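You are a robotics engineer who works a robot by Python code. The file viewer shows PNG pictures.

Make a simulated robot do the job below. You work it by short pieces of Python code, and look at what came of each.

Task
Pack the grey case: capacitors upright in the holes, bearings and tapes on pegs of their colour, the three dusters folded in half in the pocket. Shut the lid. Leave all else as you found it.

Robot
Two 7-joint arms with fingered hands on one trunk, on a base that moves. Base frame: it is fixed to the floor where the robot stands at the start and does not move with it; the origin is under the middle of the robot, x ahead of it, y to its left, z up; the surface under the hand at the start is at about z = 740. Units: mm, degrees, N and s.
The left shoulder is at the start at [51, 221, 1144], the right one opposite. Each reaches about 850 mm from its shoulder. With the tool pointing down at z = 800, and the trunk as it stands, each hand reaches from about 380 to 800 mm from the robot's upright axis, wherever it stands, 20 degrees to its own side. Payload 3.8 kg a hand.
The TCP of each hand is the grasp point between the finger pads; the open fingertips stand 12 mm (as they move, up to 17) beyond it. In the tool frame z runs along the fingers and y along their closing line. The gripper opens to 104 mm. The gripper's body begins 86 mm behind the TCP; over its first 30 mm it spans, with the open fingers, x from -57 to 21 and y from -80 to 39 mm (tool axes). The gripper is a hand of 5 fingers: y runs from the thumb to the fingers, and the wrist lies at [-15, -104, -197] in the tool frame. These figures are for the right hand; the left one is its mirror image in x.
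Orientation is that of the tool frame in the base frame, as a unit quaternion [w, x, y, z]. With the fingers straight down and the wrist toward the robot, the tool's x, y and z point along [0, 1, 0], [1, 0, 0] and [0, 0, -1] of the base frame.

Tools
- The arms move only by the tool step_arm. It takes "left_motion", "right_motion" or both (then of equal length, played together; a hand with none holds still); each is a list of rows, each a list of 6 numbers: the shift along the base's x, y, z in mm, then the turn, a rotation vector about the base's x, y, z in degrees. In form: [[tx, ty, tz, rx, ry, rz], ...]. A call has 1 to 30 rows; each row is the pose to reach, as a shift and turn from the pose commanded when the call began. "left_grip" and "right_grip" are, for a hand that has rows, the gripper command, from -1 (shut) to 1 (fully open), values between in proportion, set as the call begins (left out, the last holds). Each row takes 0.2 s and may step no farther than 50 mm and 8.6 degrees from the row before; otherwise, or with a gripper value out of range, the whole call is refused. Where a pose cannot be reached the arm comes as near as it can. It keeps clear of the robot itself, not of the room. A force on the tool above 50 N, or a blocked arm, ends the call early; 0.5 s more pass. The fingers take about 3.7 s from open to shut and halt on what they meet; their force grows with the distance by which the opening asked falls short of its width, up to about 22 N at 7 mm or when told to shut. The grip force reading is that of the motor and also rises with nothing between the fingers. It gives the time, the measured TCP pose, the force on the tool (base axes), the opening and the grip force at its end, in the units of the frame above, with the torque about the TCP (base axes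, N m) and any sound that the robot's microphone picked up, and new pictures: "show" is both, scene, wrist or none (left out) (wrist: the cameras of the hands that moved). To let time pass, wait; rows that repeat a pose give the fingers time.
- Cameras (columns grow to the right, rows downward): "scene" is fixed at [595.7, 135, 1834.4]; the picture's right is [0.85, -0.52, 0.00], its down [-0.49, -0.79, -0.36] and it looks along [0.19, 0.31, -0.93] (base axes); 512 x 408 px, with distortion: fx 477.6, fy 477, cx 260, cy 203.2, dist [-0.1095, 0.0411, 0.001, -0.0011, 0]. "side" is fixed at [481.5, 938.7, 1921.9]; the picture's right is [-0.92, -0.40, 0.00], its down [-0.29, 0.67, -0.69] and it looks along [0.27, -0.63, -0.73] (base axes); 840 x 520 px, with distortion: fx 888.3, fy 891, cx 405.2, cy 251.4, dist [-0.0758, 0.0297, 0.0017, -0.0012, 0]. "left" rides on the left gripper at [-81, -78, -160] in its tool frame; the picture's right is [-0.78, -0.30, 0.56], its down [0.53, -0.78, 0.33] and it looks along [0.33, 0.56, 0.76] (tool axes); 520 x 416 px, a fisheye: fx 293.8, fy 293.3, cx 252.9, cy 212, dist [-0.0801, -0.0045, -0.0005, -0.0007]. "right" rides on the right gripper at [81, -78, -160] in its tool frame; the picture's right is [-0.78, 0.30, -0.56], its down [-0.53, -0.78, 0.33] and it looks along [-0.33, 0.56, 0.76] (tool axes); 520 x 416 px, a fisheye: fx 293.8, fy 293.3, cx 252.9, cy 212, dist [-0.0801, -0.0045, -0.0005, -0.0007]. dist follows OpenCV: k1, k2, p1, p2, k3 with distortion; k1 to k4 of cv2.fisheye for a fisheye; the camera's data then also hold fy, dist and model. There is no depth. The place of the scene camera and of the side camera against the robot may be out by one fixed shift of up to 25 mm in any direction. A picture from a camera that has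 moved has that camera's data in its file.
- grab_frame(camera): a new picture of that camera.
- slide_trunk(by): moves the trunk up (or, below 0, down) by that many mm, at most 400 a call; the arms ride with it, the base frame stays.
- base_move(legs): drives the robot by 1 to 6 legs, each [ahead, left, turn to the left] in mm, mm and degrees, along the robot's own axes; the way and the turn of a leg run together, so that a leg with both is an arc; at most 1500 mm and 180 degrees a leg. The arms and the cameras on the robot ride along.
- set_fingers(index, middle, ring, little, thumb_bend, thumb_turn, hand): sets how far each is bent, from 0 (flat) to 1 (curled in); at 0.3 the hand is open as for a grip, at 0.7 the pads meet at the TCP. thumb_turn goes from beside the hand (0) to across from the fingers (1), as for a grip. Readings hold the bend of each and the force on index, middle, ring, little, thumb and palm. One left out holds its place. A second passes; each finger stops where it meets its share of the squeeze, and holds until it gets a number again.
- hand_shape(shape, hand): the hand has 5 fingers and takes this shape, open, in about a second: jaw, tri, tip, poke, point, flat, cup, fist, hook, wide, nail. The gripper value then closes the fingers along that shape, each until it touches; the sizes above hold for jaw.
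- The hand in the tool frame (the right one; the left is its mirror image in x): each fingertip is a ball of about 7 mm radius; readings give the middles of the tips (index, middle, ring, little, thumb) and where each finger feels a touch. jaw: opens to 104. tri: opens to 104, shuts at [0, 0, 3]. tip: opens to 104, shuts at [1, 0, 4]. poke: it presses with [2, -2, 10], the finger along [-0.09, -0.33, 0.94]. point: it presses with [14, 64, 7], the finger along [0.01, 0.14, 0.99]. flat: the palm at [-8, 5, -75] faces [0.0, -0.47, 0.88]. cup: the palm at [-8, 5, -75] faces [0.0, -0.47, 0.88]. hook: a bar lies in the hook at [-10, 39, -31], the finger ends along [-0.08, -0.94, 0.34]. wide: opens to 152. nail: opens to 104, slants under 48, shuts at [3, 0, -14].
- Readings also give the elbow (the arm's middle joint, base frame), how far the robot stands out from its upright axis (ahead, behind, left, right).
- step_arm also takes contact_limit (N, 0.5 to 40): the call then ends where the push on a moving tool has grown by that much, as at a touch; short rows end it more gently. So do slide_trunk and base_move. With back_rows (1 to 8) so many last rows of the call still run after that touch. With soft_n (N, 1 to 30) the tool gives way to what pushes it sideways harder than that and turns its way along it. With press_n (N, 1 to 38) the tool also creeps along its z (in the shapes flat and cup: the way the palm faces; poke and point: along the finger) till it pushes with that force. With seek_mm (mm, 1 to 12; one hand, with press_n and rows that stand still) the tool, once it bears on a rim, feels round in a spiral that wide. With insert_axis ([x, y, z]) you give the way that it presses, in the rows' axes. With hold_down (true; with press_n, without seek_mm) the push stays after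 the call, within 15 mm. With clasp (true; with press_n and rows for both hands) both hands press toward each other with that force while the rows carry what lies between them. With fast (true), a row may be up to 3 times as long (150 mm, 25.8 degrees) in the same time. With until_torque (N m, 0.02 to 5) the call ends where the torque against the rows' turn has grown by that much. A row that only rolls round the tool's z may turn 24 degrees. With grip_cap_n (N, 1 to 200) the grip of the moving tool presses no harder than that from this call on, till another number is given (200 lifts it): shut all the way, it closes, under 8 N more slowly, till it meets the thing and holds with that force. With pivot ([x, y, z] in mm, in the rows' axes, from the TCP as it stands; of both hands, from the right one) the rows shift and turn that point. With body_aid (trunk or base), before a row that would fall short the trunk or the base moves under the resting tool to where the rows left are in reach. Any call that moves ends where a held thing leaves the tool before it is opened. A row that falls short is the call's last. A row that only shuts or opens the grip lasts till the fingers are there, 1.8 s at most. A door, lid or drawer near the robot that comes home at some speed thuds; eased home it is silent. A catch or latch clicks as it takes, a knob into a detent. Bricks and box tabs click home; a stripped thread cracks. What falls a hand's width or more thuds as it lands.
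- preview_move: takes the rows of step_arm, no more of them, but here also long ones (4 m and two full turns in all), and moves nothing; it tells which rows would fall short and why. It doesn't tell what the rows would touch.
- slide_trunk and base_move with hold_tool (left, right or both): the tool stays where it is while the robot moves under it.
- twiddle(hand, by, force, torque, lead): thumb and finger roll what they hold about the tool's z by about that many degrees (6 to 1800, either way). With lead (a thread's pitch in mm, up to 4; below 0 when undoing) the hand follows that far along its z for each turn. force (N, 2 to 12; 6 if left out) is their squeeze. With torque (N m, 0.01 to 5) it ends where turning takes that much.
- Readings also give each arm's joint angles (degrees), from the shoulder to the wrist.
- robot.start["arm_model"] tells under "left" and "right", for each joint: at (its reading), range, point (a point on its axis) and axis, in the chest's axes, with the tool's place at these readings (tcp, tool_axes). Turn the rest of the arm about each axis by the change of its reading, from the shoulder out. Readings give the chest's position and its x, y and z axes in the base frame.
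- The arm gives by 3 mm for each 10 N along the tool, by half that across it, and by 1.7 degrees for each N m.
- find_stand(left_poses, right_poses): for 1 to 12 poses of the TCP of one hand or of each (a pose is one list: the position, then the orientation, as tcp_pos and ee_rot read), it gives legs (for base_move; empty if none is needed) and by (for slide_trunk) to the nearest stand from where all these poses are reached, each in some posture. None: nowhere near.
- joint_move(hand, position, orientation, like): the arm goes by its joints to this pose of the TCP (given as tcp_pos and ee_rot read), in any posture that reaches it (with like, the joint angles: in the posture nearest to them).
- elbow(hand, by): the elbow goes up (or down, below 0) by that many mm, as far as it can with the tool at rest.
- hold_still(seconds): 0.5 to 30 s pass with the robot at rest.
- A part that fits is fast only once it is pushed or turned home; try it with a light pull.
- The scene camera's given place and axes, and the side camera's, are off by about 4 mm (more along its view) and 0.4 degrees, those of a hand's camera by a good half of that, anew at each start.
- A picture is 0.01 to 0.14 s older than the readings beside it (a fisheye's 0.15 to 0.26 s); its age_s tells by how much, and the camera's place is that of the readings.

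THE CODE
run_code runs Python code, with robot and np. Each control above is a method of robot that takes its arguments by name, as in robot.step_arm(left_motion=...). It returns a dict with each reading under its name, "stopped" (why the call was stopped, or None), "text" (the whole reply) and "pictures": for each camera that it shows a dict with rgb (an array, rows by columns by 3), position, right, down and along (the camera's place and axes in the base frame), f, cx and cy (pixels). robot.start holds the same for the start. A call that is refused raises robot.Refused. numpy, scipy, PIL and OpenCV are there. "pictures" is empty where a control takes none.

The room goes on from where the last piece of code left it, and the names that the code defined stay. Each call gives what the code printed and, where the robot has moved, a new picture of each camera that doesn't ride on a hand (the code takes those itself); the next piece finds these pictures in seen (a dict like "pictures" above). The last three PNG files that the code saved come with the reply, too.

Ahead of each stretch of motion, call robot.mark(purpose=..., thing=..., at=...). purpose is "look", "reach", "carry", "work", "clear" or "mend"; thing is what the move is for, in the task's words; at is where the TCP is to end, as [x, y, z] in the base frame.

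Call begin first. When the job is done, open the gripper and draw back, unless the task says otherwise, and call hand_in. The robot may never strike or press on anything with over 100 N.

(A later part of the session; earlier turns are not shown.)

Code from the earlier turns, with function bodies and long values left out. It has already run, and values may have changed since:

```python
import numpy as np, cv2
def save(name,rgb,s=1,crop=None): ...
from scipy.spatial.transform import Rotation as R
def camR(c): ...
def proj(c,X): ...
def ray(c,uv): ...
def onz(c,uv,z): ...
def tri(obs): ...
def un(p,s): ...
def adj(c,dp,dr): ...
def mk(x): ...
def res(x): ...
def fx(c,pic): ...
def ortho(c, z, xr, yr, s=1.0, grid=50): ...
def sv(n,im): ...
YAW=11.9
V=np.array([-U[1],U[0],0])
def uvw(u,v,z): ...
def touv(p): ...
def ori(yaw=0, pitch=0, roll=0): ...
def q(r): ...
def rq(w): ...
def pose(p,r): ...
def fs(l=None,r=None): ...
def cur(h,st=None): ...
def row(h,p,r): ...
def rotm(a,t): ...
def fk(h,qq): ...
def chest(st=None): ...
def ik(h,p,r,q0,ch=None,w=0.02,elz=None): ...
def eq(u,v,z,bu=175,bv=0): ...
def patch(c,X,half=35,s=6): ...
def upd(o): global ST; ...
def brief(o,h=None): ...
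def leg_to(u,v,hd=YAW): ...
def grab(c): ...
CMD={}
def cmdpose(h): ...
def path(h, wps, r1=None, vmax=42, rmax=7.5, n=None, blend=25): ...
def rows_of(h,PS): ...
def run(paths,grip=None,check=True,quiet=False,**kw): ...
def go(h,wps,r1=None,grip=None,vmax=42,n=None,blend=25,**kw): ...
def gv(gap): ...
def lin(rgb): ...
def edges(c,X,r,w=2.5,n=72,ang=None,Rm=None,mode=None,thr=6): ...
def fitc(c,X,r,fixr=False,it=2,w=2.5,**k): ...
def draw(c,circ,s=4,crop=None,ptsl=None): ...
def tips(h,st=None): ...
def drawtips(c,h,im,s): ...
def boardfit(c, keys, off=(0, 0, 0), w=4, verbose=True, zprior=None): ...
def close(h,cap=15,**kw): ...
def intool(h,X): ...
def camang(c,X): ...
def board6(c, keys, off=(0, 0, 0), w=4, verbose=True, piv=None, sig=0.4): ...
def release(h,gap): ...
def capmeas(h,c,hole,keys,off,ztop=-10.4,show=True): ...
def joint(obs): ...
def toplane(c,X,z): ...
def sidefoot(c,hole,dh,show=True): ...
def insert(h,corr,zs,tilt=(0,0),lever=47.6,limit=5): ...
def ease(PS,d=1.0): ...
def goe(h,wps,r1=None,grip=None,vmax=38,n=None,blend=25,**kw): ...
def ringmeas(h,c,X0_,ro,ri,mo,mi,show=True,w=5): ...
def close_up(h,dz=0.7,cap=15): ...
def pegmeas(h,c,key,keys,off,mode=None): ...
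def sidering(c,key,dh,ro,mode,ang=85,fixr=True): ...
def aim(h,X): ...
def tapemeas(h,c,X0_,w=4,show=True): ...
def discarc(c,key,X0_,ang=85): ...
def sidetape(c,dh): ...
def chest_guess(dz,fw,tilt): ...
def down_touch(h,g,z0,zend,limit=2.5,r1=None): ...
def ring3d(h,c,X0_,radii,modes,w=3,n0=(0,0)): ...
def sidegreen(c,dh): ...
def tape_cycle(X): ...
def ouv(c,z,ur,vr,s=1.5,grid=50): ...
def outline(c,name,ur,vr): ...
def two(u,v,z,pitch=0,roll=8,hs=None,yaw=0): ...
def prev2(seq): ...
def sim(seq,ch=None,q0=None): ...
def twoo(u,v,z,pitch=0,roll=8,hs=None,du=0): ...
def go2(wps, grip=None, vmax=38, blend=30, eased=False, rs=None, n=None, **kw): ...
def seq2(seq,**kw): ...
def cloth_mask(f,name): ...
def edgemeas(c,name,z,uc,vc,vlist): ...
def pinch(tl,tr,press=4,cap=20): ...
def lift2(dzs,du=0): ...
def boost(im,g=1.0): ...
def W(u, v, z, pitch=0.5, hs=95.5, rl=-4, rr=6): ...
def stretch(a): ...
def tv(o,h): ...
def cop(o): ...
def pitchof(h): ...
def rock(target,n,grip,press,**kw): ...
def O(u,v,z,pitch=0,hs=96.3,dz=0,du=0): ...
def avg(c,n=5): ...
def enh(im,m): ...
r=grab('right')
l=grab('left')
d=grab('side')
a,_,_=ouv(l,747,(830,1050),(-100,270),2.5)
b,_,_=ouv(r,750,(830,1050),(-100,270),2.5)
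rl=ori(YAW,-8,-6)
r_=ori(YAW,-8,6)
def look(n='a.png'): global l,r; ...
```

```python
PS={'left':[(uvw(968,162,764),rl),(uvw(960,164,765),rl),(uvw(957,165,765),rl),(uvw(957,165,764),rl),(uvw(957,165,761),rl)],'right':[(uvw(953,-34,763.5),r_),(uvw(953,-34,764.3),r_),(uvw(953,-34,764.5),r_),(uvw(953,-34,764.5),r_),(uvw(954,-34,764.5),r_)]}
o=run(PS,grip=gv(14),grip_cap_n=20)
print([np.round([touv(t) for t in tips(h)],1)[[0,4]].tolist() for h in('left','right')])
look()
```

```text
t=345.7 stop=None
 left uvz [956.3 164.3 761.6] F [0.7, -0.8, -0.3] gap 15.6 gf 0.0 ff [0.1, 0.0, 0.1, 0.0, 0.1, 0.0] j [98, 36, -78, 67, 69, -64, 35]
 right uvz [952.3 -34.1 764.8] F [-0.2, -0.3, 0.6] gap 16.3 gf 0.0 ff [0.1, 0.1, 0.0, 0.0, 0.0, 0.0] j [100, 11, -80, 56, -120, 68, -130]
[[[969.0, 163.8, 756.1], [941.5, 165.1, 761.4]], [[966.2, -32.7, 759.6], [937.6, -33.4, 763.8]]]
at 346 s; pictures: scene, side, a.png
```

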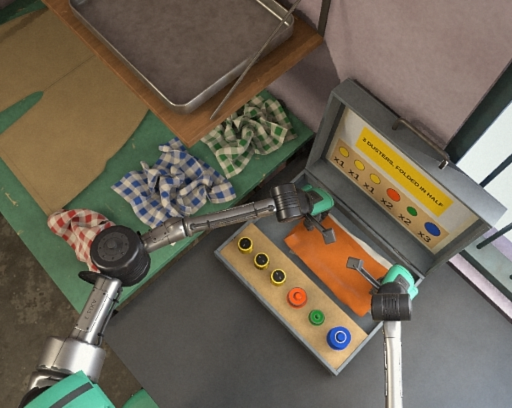

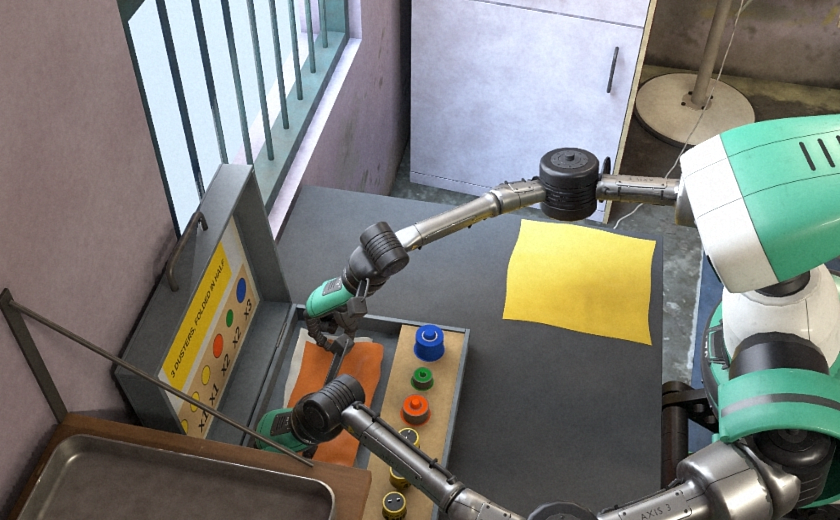

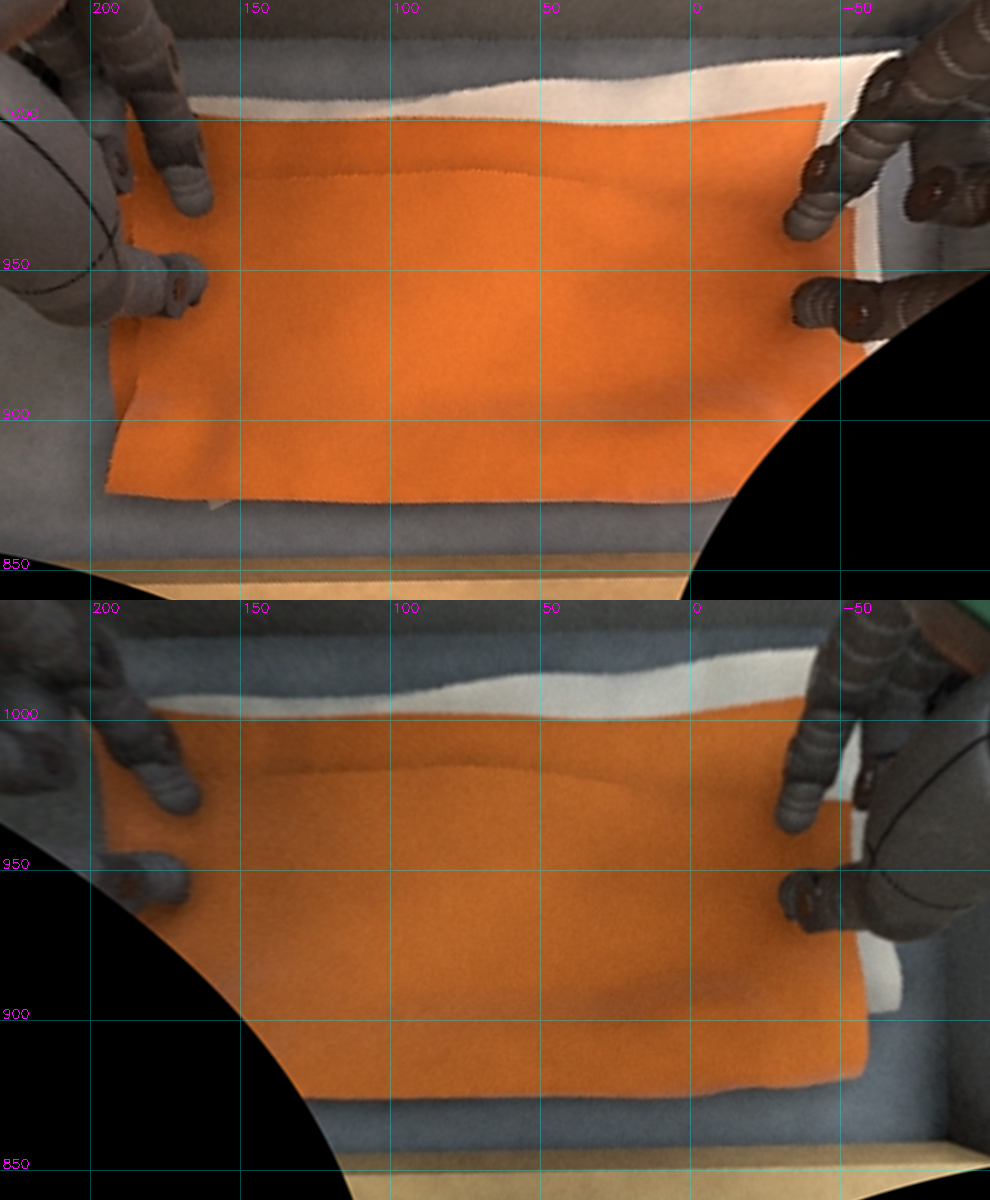

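```python
PS={'left':[(uvw(u,165,759.2),rl) for u in(957,961,966,971,975,976)],'right':[(uvw(u,-34,763.4),r_) for u in(953,958,963,969,974,975)]}
o=run(PS)
print([np.round([touv(t) for t in tips(h)],1)[[0,4]].tolist() for h in('left','right')])
look()
```

```text
t=348.1 stop=None
 left uvz [975.  165.1 760.6] F [-0.7, -0.7, 1.6] gap 13.1 gf 0.1 ff [0.0, 0.1, 0.0, 0.1, 0.0, 0.1] j [99, 32, -78, 60, 70, -63, 31]
 right uvz [973.9 -34.2 764.1] F [-0.3, -0.7, 2.7] gap 15.6 gf 0.2 ff [0.0, 0.0, 0.0, 0.0, 0.1, 0.0] j [101, 6, -79, 45, -118, 66, -136]
[[[988.0, 163.4, 753.1], [960.1, 165.9, 760.4]], [[988.1, -34.0, 758.1], [959.1, -33.4, 763.1]]]
at 348 s; pictures: scene, side, a.png
```

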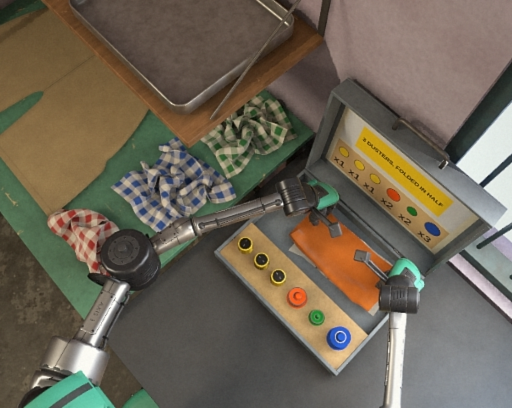

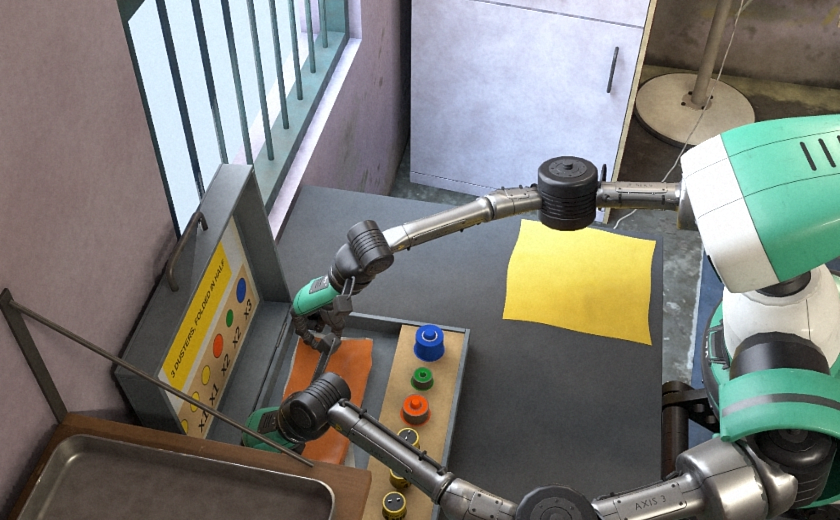

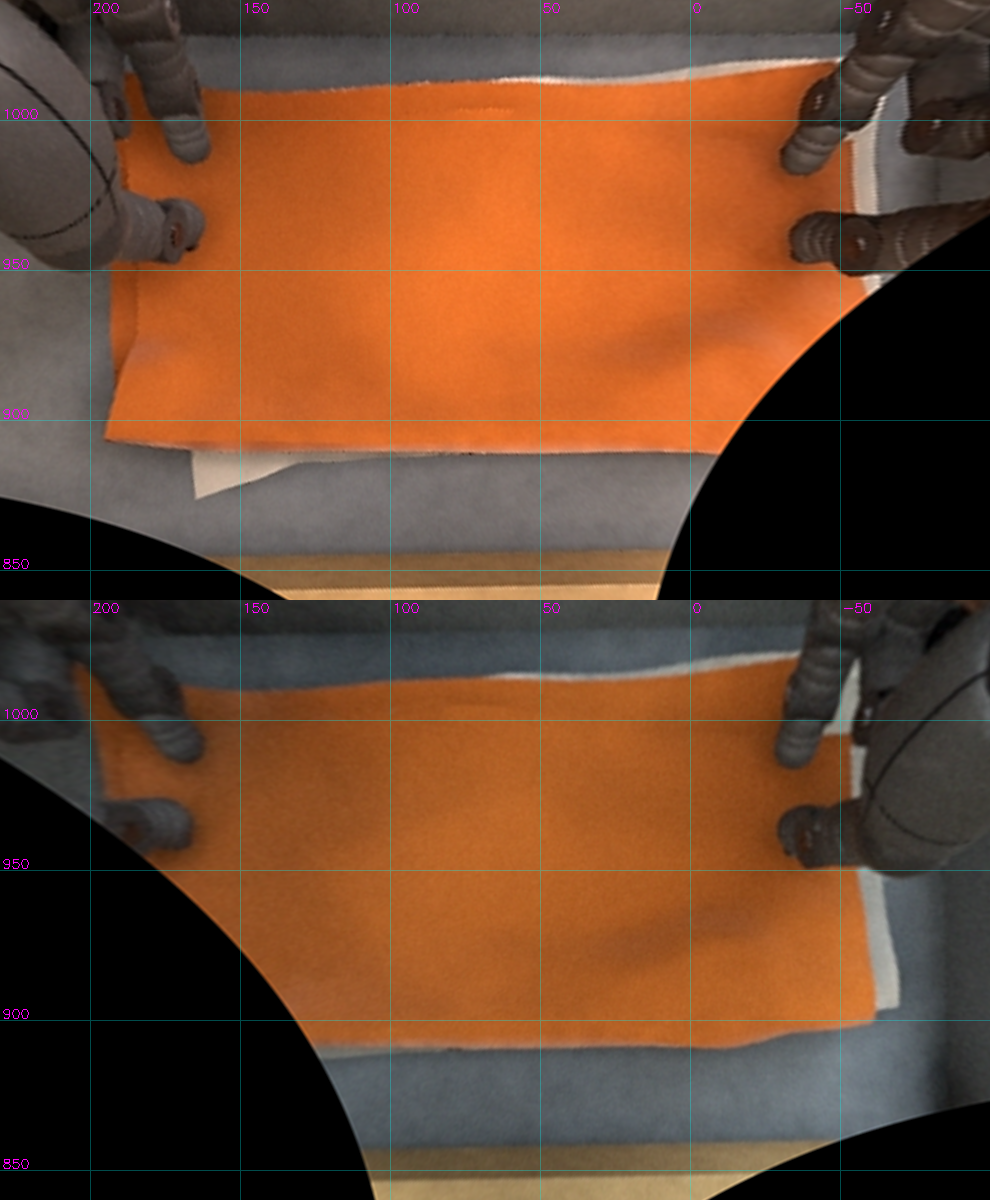

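```python
PS={'left':[(uvw(u,165,z),rl) for u,z in((977,760.3),(981,760.7),(984,761.2),(985,768),(980,790))],'right':[(uvw(u,-33,z),r_) for u,z in((977,764.3),(982,764.6),(986,765),(987,772),(982,795))]}
o=run(PS,quiet=True)
robot.mark(purpose='mend',thing='white duster',at=[float(x) for x in uvw(888,162,756)])
o=go2({'left':[uvw(930,163,815),uvw(872,159,800),uvw(871,159,762)],'right':[uvw(945,-55,860),uvw(880,-125,920)]},rs={'left':rl,'right':ori(YAW,0.2,6)},vmax=24,blend=25,eased=True,grip={'left':gv(4),'right':gv(54)})
print([np.round([touv(t) for t in tips(h)],1)[[0,4]].tolist() for h in('left','right')])
look()
```

```text
t=352.7 stop=None
 left uvz [870.2 158.9 762.2] F [0.6, -0.6, -0.4] gap 6.0 gf 0.1 ff [0.0, 0.1, 0.1, 0.0, 0.1, 0.0] j [95, 51, -78, 95, 65, -68, 48]
 right uvz [ 879.  -125.1  920.9] F [0.4, -0.4, 0.4] gap 52.7 gf 0.2 ff [0.1, 0.1, 0.0, 0.0, 0.0, 0.0] j [109, 37, -72, 95, -117, 82, -123]
 elbows [534.5 397.4 960.9] [ 579.4 -407.2 1013. ]
[[[878.5, 158.0, 757.4], [860.7, 158.9, 760.8]], [[913.0, -125.1, 917.3], [843.4, -125.4, 918.1]]]
at 353 s; pictures: scene, side, a.png
```

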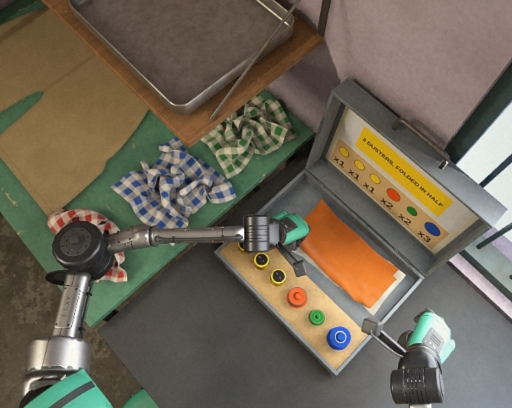

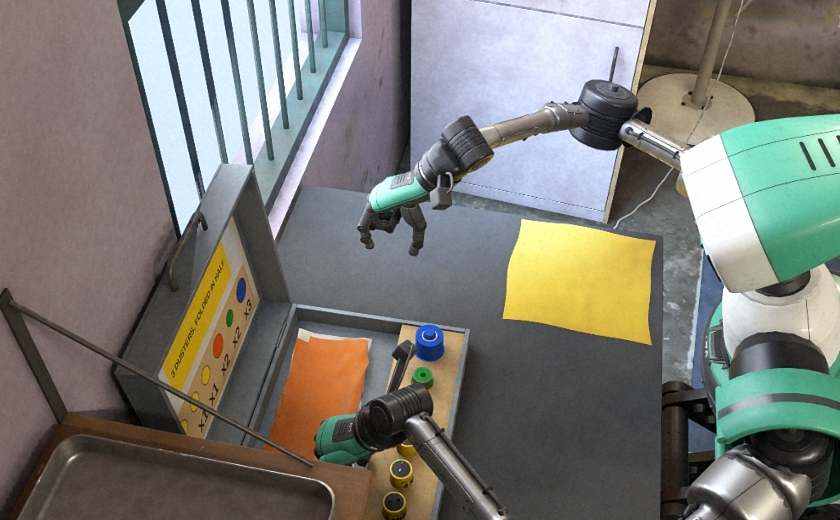

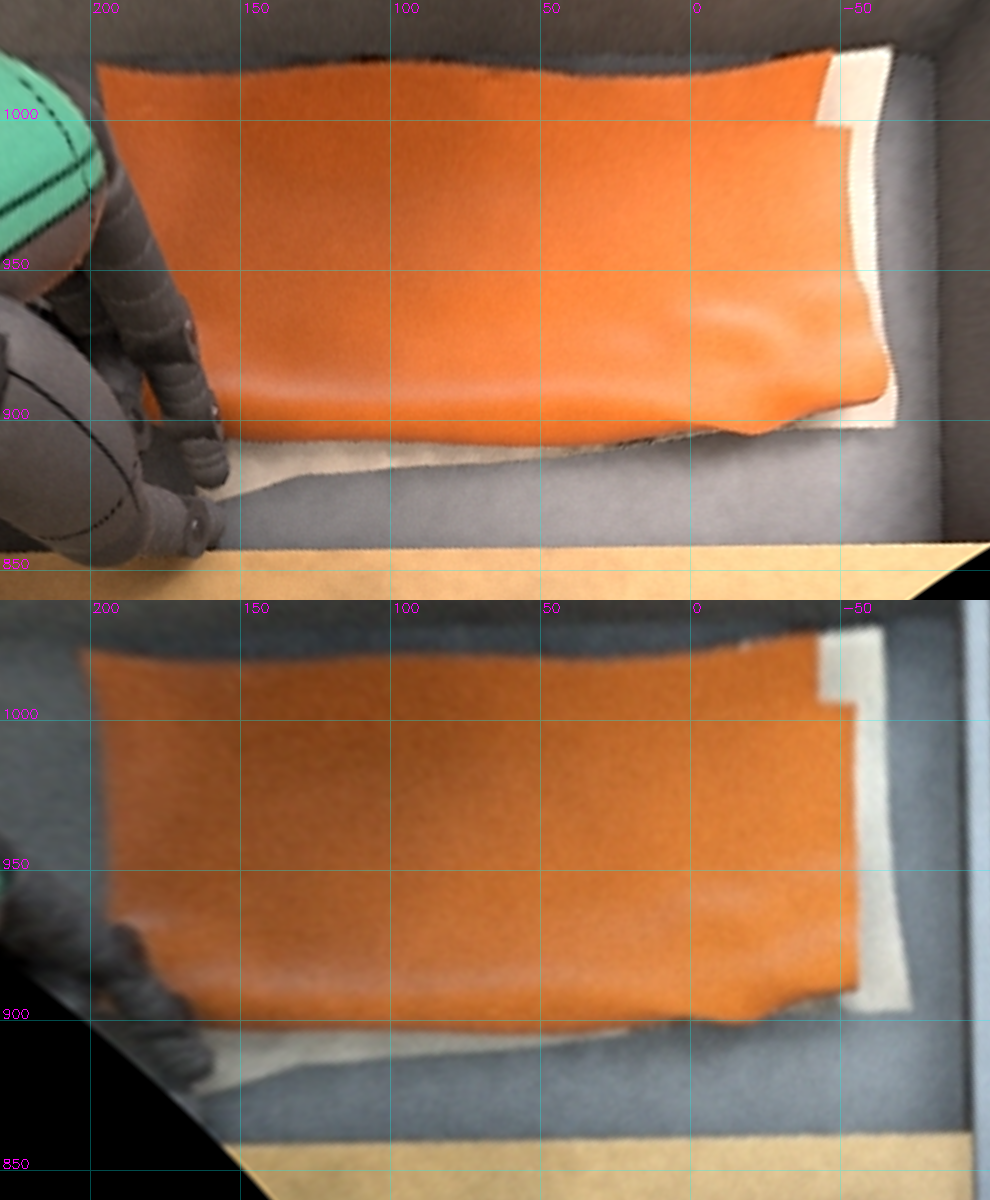

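```python
p,rr=cmdpose('left')
o=run({'left':[(uvw(871,159,758),rr),(uvw(871,159,756.3),rr),(uvw(876,160,756),rr),(uvw(882,162,756),rr),(uvw(888,164,756),rr),(uvw(892,165,756.3),rr),(uvw(893,165,756.5),rr)]})
print(np.round([touv(t) for t in tips('left')],1)[[0,4]].tolist())
look()
```

```text
t=354.4 stop=None
 left uvz [892.  165.4 757.2] F [0.2, -0.7, -0.1] gap 3.9 gf 0.0 ff [0.0, 0.1, 0.0, 0.0, 0.0, 0.0] j [96, 48, -79, 89, 66, -66, 45]
[[900.3, 164.5, 752.4], [882.5, 165.5, 755.8]]
at 354 s; pictures: scene, side, a.png
```

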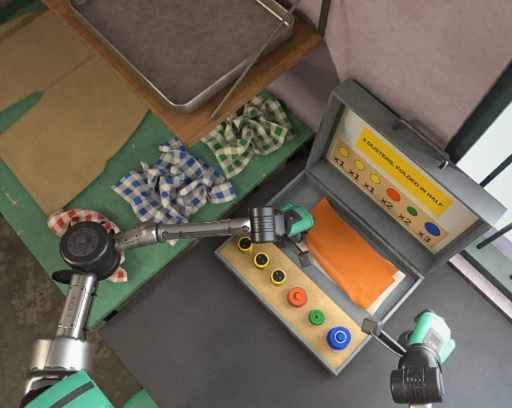

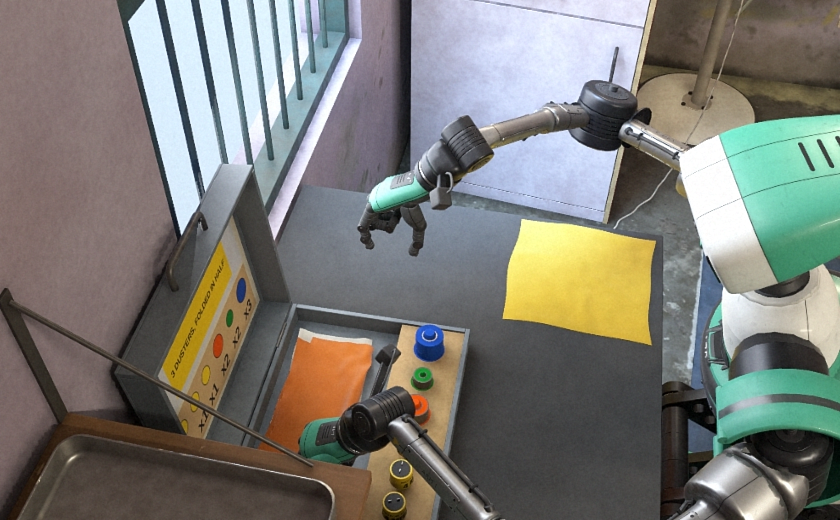

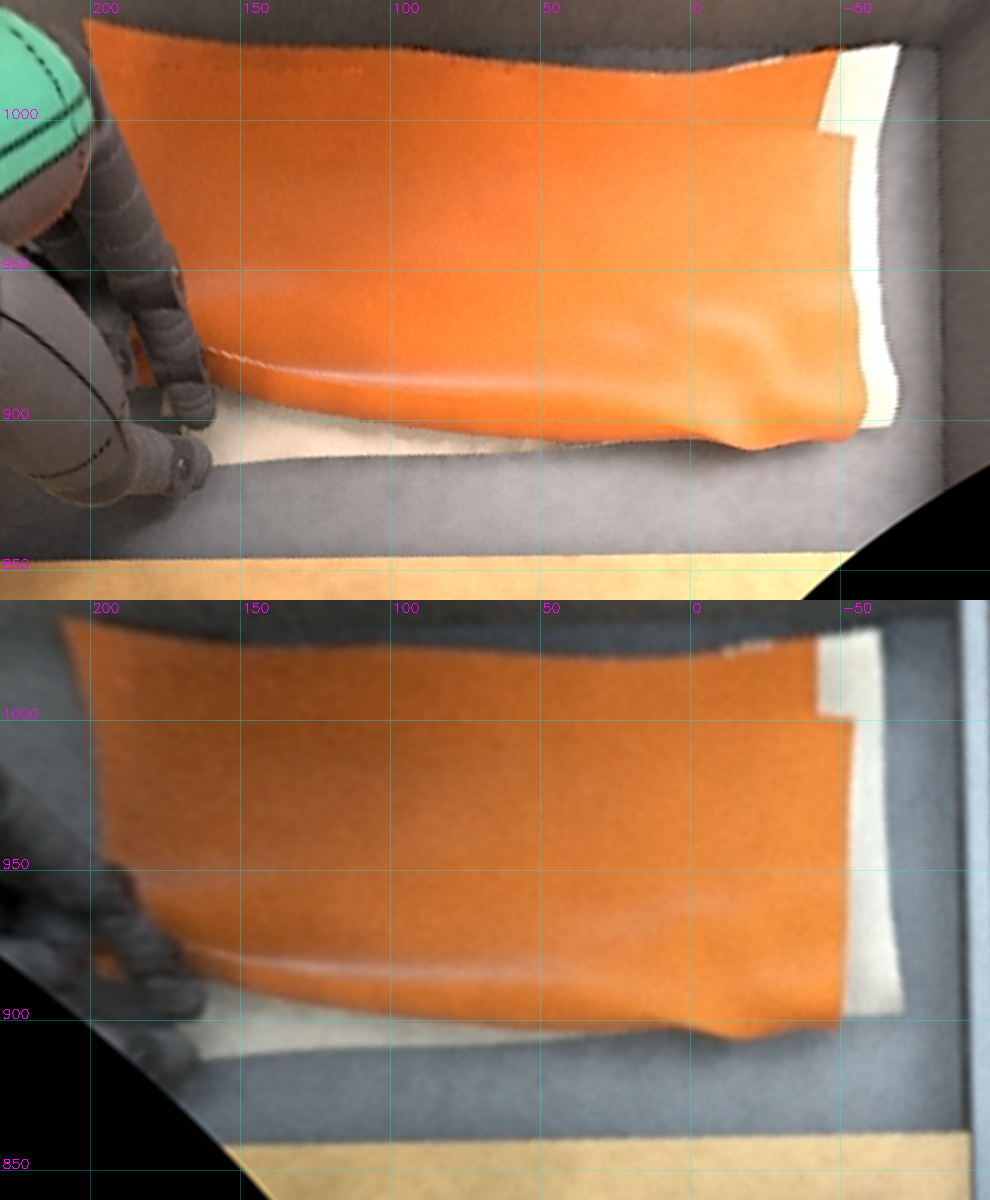

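```python
robot.mark(purpose='mend',thing='orange duster',at=[float(x) for x in uvw(991,-36,764)])
r_=ori(YAW,-4,6)
o=go2({'left':[uvw(889,165,790),uvw(880,165,860),uvw(840,140,905)],'right':[uvw(945,-50,860),uvw(966,-38,800),uvw(966,-38,766.5)]},rs={'left':ori(YAW,-0.8,-6),'right':r_},vmax=26,blend=25,grip={'left':None,'right':gv(14)})
PS={'right':[(uvw(u,v,z),r_) for u,v,z in((966,-38,763.8),(970,-37.5,763.4),(976,-36.5,763.4),(982,-35,763.4),(988,-34,763.4),(991,-33.5,763.5),(991.5,-33.5,763.5))]}
o=run(PS)
print(np.round([touv(t) for t in tips('right')],1)[[0,4]].tolist())
look()
```

```text
t=357.1 stop=None
 left uvz [839.2 139.8 905.7] F [0.5, -0.1, -0.4] gap 3.7 gf 0.0 ff [0.0, 0.1, 0.1, 0.1, 0.0, 0.0] j [107, 54, -72, 107, 69, -80, 54]
 right uvz [965.1 -38.1 766.6] F [0.4, -0.4, 0.7] gap 16.6 gf 0.2 ff [0.1, 0.1, 0.0, 0.1, 0.0, 0.1] j [100, 12, -80, 58, -123, 65, -129]
 elbows [ 526.7  409.1 1005.9] [ 619.9 -283.9  961.9]
t=359.3 stop=None
 right uvz [990.4 -33.4 763.8] F [0.0, -0.4, 1.3] gap 13.1 gf 0.0 ff [0.1, 0.0, 0.0, 0.0, 0.0, 0.0] j [101, 5, -80, 44, -121, 62, -135]
[[1003.5, -32.6, 758.6], [975.3, -33.7, 761.6]]
at 359 s; pictures: scene, side, a.png
```

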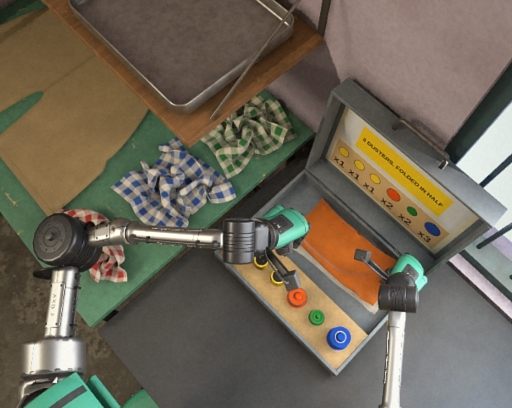

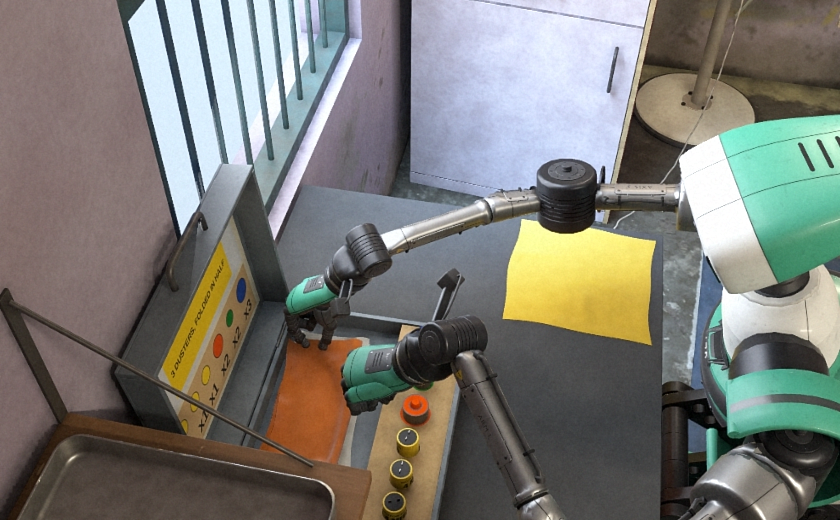

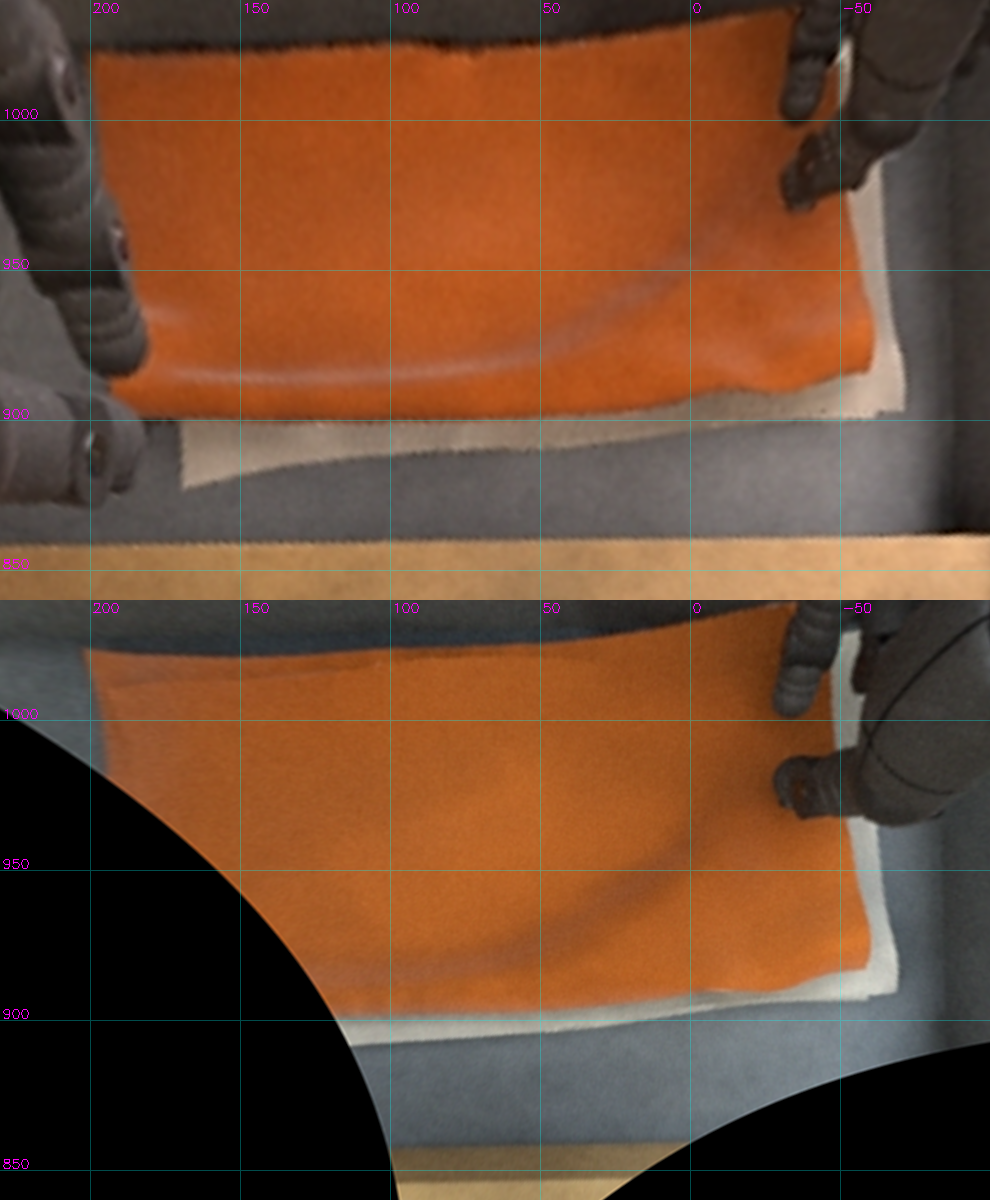

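```python
robot.mark(purpose='clear',thing='orange duster',at=[float(x) for x in uvw(830,-125,915)])
o=go2({'left':[uvw(830,110,912)],'right':[uvw(990,-34,785),uvw(955,-50,855),uvw(830,-125,915)]},rs={'left':ori(YAW,-0.8,-6),'right':ori(YAW,0,6)},vmax=32,blend=25,grip=gv(56))
d=grab('side');s=grab('scene')
for nm,p,z in(('fan base c',(692,103),30),('fan base near',(675,142),10),('fan base l',(637,105),20),('cord',(660,185),0),('cord2',(615,228),0),('cab corner',(608,222),0),('cab l',(410,180),0),('mat',(705,235),0)):
    print(nm,touv(np.ravel(onz(d,np.array(p,float),z))))
bu,bv=230.4,-32.9
for su,sv_ in((105,-100),(105,-150),(105,-200),(90,-120),(70,-60),(105,-250)):
    sq=[twoo(562+bu-su,-290.5+bv-sv_,z,-0.5,6,96.5) for z in(900,749)]
    print(su,sv_);prev2(sq);sim(sq[1:])
save('a.png',s['rgb'],5,(270,180,430,330))
```

```text
t=361.6 stop=None
 left uvz [829.7 110.2 912.7] F [0.2, 0.1, -0.2] gap 55.0 gf 0.0 ff [0.1, 0.1, 0.1, 0.0, 0.0, 0.0] j [110, 51, -73, 108, 68, -82, 59]
 right uvz [ 828.4 -125.5  914.3] F [0.4, -0.6, 0.2] gap 54.7 gf 0.1 ff [0.0, 0.0, 0.0, 0.0, 0.0, 0.0] j [109, 43, -72, 107, -115, 85, -116]
 elbows [ 539.5  397.3 1013. ] [ 563.2 -431.3 1012.1]
fan base c [  176.3 -1860.5    30. ]
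fan base near [  234.1 -1652.7    10. ]
fan base l [  366.9 -1819.9    20. ]
cord [  282.3 -1432.9     0. ]
cord2 [  418.8 -1204.1    -0. ]
cab corner [  441.1 -1226.1    -0. ]
cab l [ 1076.6 -1289.9     0. ]
mat [  145.1 -1230.7     0. ]
105 -100
['every row is in reach']
left [ 685.4 -130.9  749. ] [ 96  14 -90 115  40 -94 100] 0.0 elbow [614.5 232.2 935.1]
right [ 687.4 -317.9  752. ] [  96   97  -89  138 -123   52 -126] 0.0 elbow [ 323.2 -545.5 1004. ]
105 -150
['every row is in reach']
left [685.4 -80.9 749. ] [ 94  24 -89 123  39 -93  98] 0.0 elbow [601.5 283.2 933. ]
right [ 687.4 -267.9  752. ] [  94   89  -87  141 -129   58 -115] 0.0 elbow [ 364.3 -543.6  994.3]
105 -200
['every row is in reach']
left [685.4 -30.9 749. ] [ 93  35 -88 130  39 -90  95] 0.0 elbow [578.6 333.7 934.1]
right [ 687.4 -217.9  752. ] [  92   79  -85  142 -134   66 -106] 0.6 elbow [ 413.9 -532.8  979.3]
90 -120
['every row is in reach']
left [ 700.4 -110.9  749. ] [ 95  18 -89 116  40 -92  98] 0.0 elbow [610.6 253.5 935.5]
right [ 702.4 -297.9  752. ] [  95   91  -87  137 -125   54 -122] 0.0 elbow [ 352.2 -544.8  997.7]
70 -60
['every row is in reach']
left [ 720.4 -170.9  749. ] [ 97   7 -90 102  41 -90  97] 0.0 elbow [619.1 193.9 941.8]
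right [ 722.4 -357.9  752. ] [  96   95  -88  128 -116   48 -136] 0.0 elbow [ 332.8 -545.6 1002.3]
105 -250
['every row is in reach']
left [685.4  19.1 749. ] [ 92  47 -86 136  39 -86  91] 0.0 elbow [545.2 381.7 939.5]
right [ 687.4 -167.9  752. ] [  91   67  -85  141 -137   75  -99] 0.0 elbow [ 465.5 -510.   962.1]
at 362 s; pictures: scene, side, a.png
```

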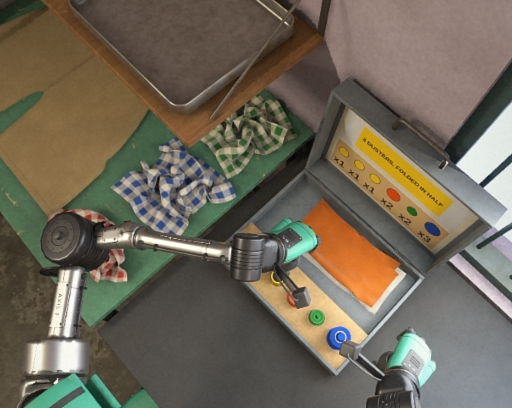

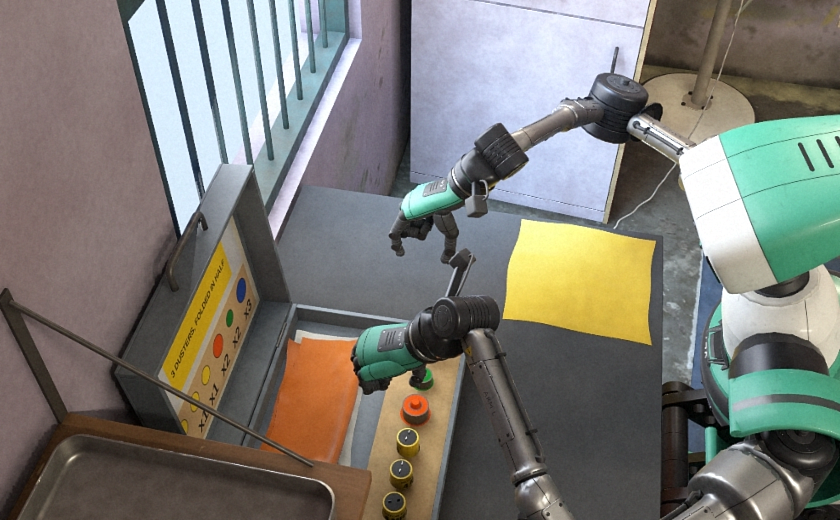

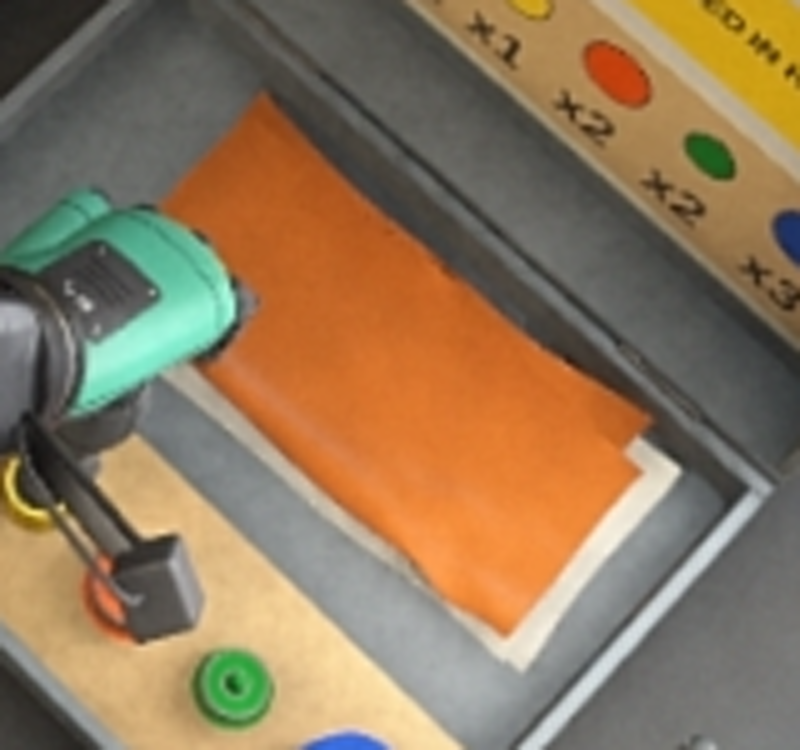

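```python
robot.mark(purpose='reach',thing='yellow duster',at=[float(x) for x in uvw(563,-197,750)])
leg=leg_to(98,-150);print(leg)
o=upd(robot.base_move(legs=[leg]));CMD.clear();print(o['stopped'],o['robot x, y, heading'],touv(np.r_[o['robot x, y, heading'][:2],0]))
def Y(u,v,z,pl=-1.1,pr=-0.3,hs=97):
    return {'left':(uvw(u-2,v+hs-4,z),ori(YAW,pl,-6)),'right':(uvw(u,v-hs+2,z+3),ori(YAW,pr,6))}
seq=[Y(600,-275,870),Y(568,-290,825),Y(565,-290,800)]
o=seq2(seq,vmax=32,blend=40,eased=True)
r=grab('right');l=grab('left')
print('L');a=edgemeas(l,'yellow',739.5,572,-290,[-180,-193,-210,-240,-270,-300,-330,-360,-388])
print('R');b=edgemeas(r,'yellow',742.5,572,-290,[-240,-270,-300,-330,-360,-388,-400])
sv('a.png',np.hstack([a,b]))
for h in('left','right'): print(o[h+'_fingertips'],tv(o,h),touv(np.array(o[h+'_contact_force'])),pitchof(h))
```

```text
[-132.0667582365572, -117.24712594481893, 0.09999999999999964]
None [125.0, -118.3, 11.9] [  97.9 -141.5    0. ]
t=365.7 stop=None
 left uvz [ 562.2 -199.   801.2] F [0.7, -0.2, -0.3] gap 55.0 gf 0.1 ff [0.0, 0.1, 0.1, 0.0, 0.0, 0.0] j [104, 24, -87, 122, 50, -93, 98]
 right uvz [ 564.1 -386.1  804.1] F [0.2, -0.6, 0.3] gap 54.7 gf 0.1 ff [0.0, 0.1, 0.0, 0.0, 0.0, 0.1] j [92, 89, -74, 140, -118, 64, -120]
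 elbows [475.4 165.6 981.1] [ 232.2 -658.8 1000. ]
L
  v -180  u 450..696 mid 572.5 len 246
  v -193  u 451..695 mid 573.0 len 244
  v -210  u 453..694 mid 573.8 len 242
  v -240  u 452..696 mid 574.0 len 244
  v -270  u 450..698 mid 574.2 len 248
  v -300  u 450..698 mid 573.8 len 248
  v -330  u 450..694 mid 571.8 len 244
  v -360  u 448..689 mid 568.2 len 242
  v -388  u 464..687 mid 575.2 len 224
  u 542  v -412..-188
  u 557  v -414..-166
  u 572  v -416..-168
R
  v -240  u 454..698 mid 576.2 len 244
  v -270  u 452..700 mid 576.2 len 248
  v -300  u 452..701 mid 576.2 len 250
  v -330  u 452..697 mid 574.5 len 245
  v -360  u 450..692 mid 571.5 len 242
  v -388  u 446..690 mid 568.5 len 244
  v -400  u 445..690 mid 567.8 len 246
  u 542  v -396..-170
  u 557  v -416..-168
  u 572  v -417..-168
[[0.1, 34.8, 5.0], [8.7, -2.7, -46.4], [24.8, -7.8, -55.3], [35.8, -8.7, -62.5], [0.3, -36.2, 2.6]] [ 37.6  33.  -20. ] [ 0.6 -0.3 -0.3] -0.7201330406330213
[[0.2, 35.5, 4.1], [-9.6, -2.7, -47.5], [-24.8, -7.3, -54.6], [-36.0, -8.5, -62.3], [-0.8, -36.3, 3.0]] [53.   9.3 40. ] [ 0.1 -0.6  0.3] -0.19016281625551051
at 366 s; pictures: scene, side, a.png
```

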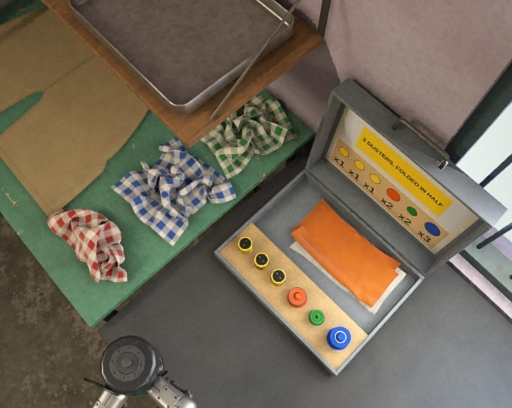

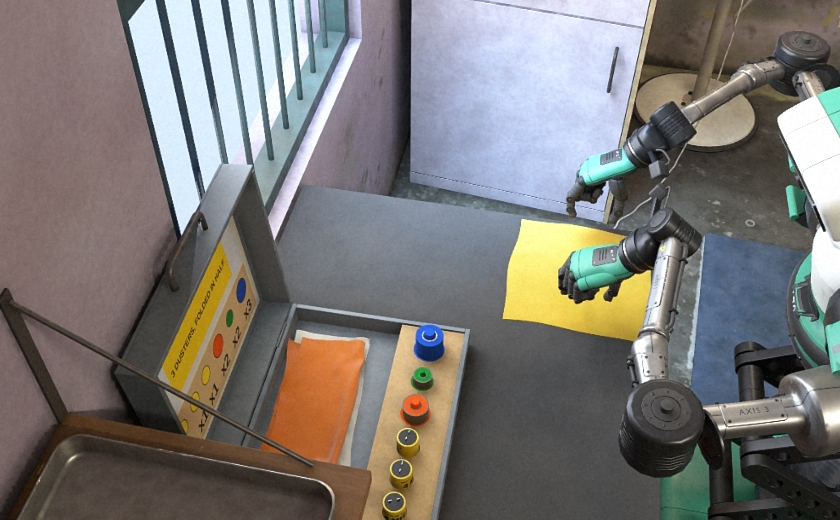

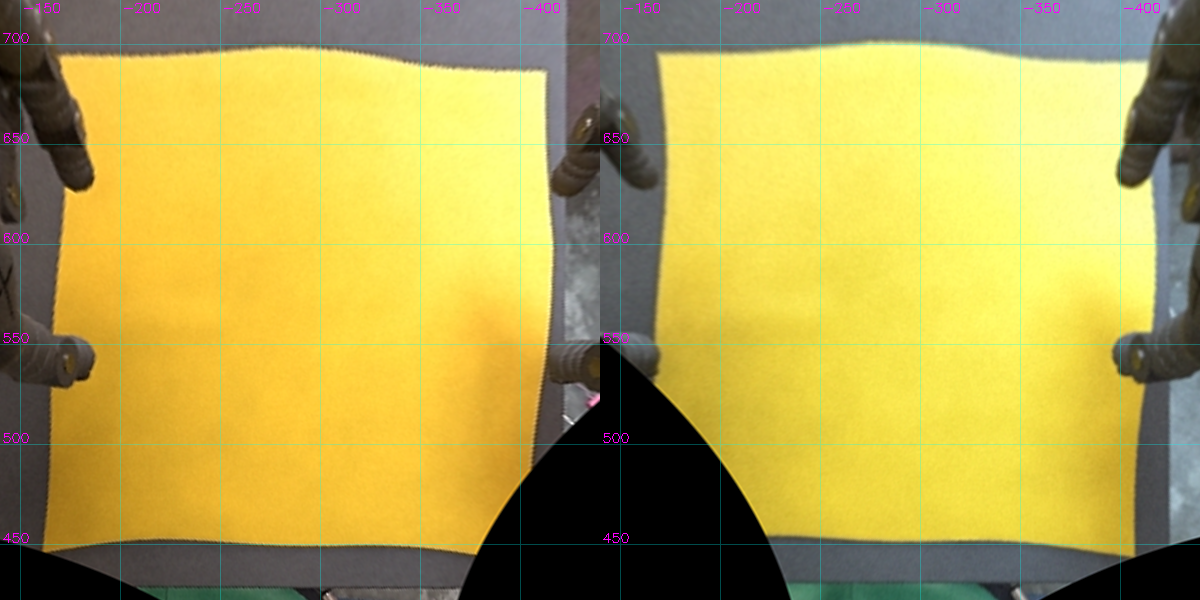

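```python
T0={'left':np.array([30,33.,-20]),'right':np.array([40,15.,40])};F0={'left':np.array([.6,-.3,-.3]),'right':np.array([.1,-.5,.3])}
rl=ori(YAW,-1.2,-6);r_=ori(YAW,-0.4,6)
o=go2({'left':[uvw(560.5,-195.5,751.5)],'right':[uvw(556.5,-388,756)]},rs={'left':rl,'right':r_},vmax=18)
o=run({h:[cmdpose(h)]*5 for h in('left','right')},check=False,press_n=9)
cop(o);print([pitchof(h) for h in('left','right')])
```

```text
t=367.1 stop=None
 left uvz [ 559.6 -196.9  751.9] F [0.6, -0.3, -0.5] gap 55.0 gf 0.0 ff [0.0, 0.0, 0.0, 0.0, 0.0, 0.0] j [100, 24, -92, 121, 44, -90, 100]
 right uvz [ 555.3 -389.3  756.8] F [0.0, -0.5, 0.4] gap 54.7 gf 0.0 ff [0.1, 0.0, 0.1, 0.0, 0.0, 0.0] j [86, 90, -78, 141, -128, 58, -116]
 elbows [472.4 166.1 956. ] [ 224.9 -659.7  996.2]
t=368.3 stop=None
 left uvz [ 559.  -197.8  748.7] F [-0.1, 0.8, 10.1] gap 55.2 gf 0.0 ff [0.0, 0.0, 0.0, 0.0, 0.0, 0.0] j [99, 24, -92, 121, 42, -90, 100]
 right uvz [ 555.1 -388.5  753.3] F [0.1, -2.3, 9.4] gap 56.4 gf 0.1 ff [0.1, 0.0, 0.0, 0.0, 0.1, 0.0] j [85, 90, -78, 141, -130, 57, -116]
left F [-0.5  1.1 10.4] t [  52.4 -224.1   50. ] cop u 22.1 [[593.8, -198.1, 743.5], [522.8, -197.9, 746.3]]
right F [-0.5 -1.8  9.1] t [-13.2 -82.  -30. ] cop u 9.6 [[590.6, -388.0, 749.4], [518.8, -388.9, 750.0]]
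[np.float64(-0.3814090403756411), np.float64(0.292703384209042)]
at 368 s; pictures: scene, side
```

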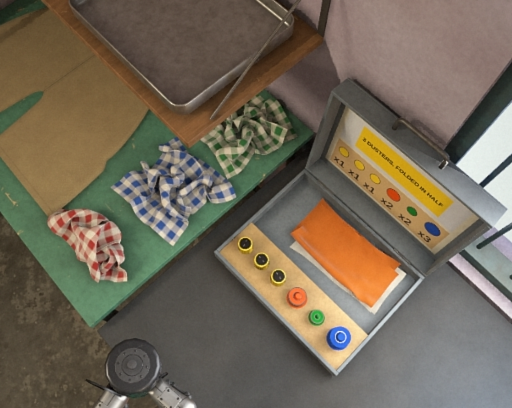

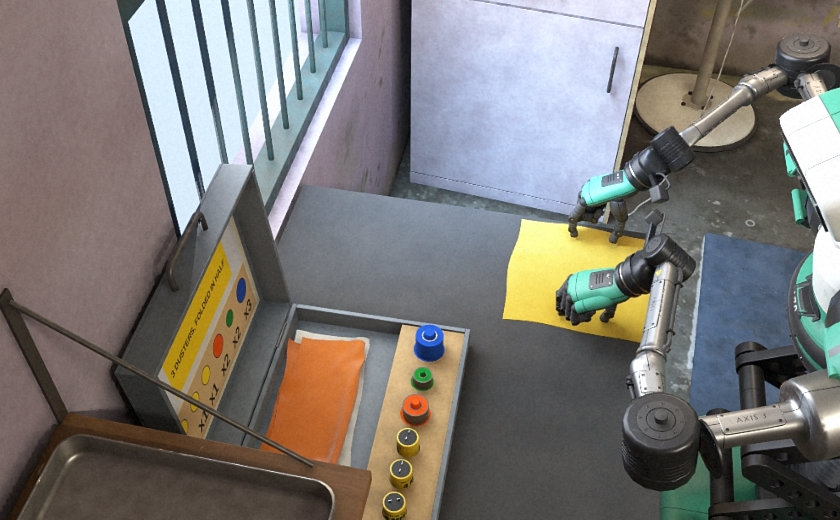

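```python
dp={'left':0.1,'right':-0.15}
PS={h:[(cmdpose(h)[0],R.from_rotvec(-V*np.radians(dp[h]))*cmdpose(h)[1])]*12 for h in dp}
o=run(PS,grip=-1,check=False,press_n=9,grip_cap_n=20);cop(o);print([pitchof(h) for h in('left','right')])
r=grab('right');l=grab('left')
print('L');a=edgemeas(l,'yellow',739.5,572,-290,[-180,-196,-210,-240,-300,-360])
print('R');b=edgemeas(r,'yellow',742.5,572,-290,[-300,-360,-388,-400])
sv('a.png',np.hstack([a,b]));save('b.png',np.hstack([l['rgb'],r['rgb']]),1.4)
```

```text
t=371.2 stop=None
 left uvz [ 558.5 -200.1  746.8] F [1.5, -3.4, 11.4] gap 9.9 gf 19.8 ff [0.0, 0.0, 0.0, 0.0, 0.0, 0.0] j [99, 24, -92, 121, 42, -89, 100]
 right uvz [ 555.  -386.5  751.9] F [0.7, 1.9, 10.7] gap 10.8 gf 19.8 ff [0.1, 0.1, 0.1, 0.1, 0.0, 0.0] j [85, 90, -78, 141, -130, 57, -116]
left F [ 0.2 -3.3 11.7] t [-43.9 -50.5 -10. ] cop u 4.2 [[562.1, -202.4, 745.7], [555.3, -200.3, 747.4]]
right F [ 1.   2.2 10.4] t [90.3 70.  20. ] cop u -7.8 [[561.5, -384.6, 750.1], [546.0, -385.8, 750.2]]
[np.float64(-0.47877439052311677), np.float64(0.0009172094211421571)]
L
  v -180  u 472..674 mid 573.2 len 202
  v -196  u 467..674 mid 570.8 len 208
  v -210  u 468..674 mid 571.0 len 206
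  v -240  u 468..675 mid 571.2 len 208
  v -300  u 465..675 mid 570.0 len 210
  v -360  u 466..662 mid 564.2 len 196
  u 542  v -376..-202
  u 557  v -378..-208
  u 572  v -385..-206
R
  v -300  u 468..678 mid 573.0 len 210
  v -360  u 470..666 mid 567.8 len 196
  v -388  u 468..662 mid 564.8 len 194
  v -400  u 466..660 mid 563.5 len 194
  u 542  v -382..-194
  u 557  v -378..-204
  u 572  v -381..-205
at 371 s; pictures: scene, side, a.png, b.png
```

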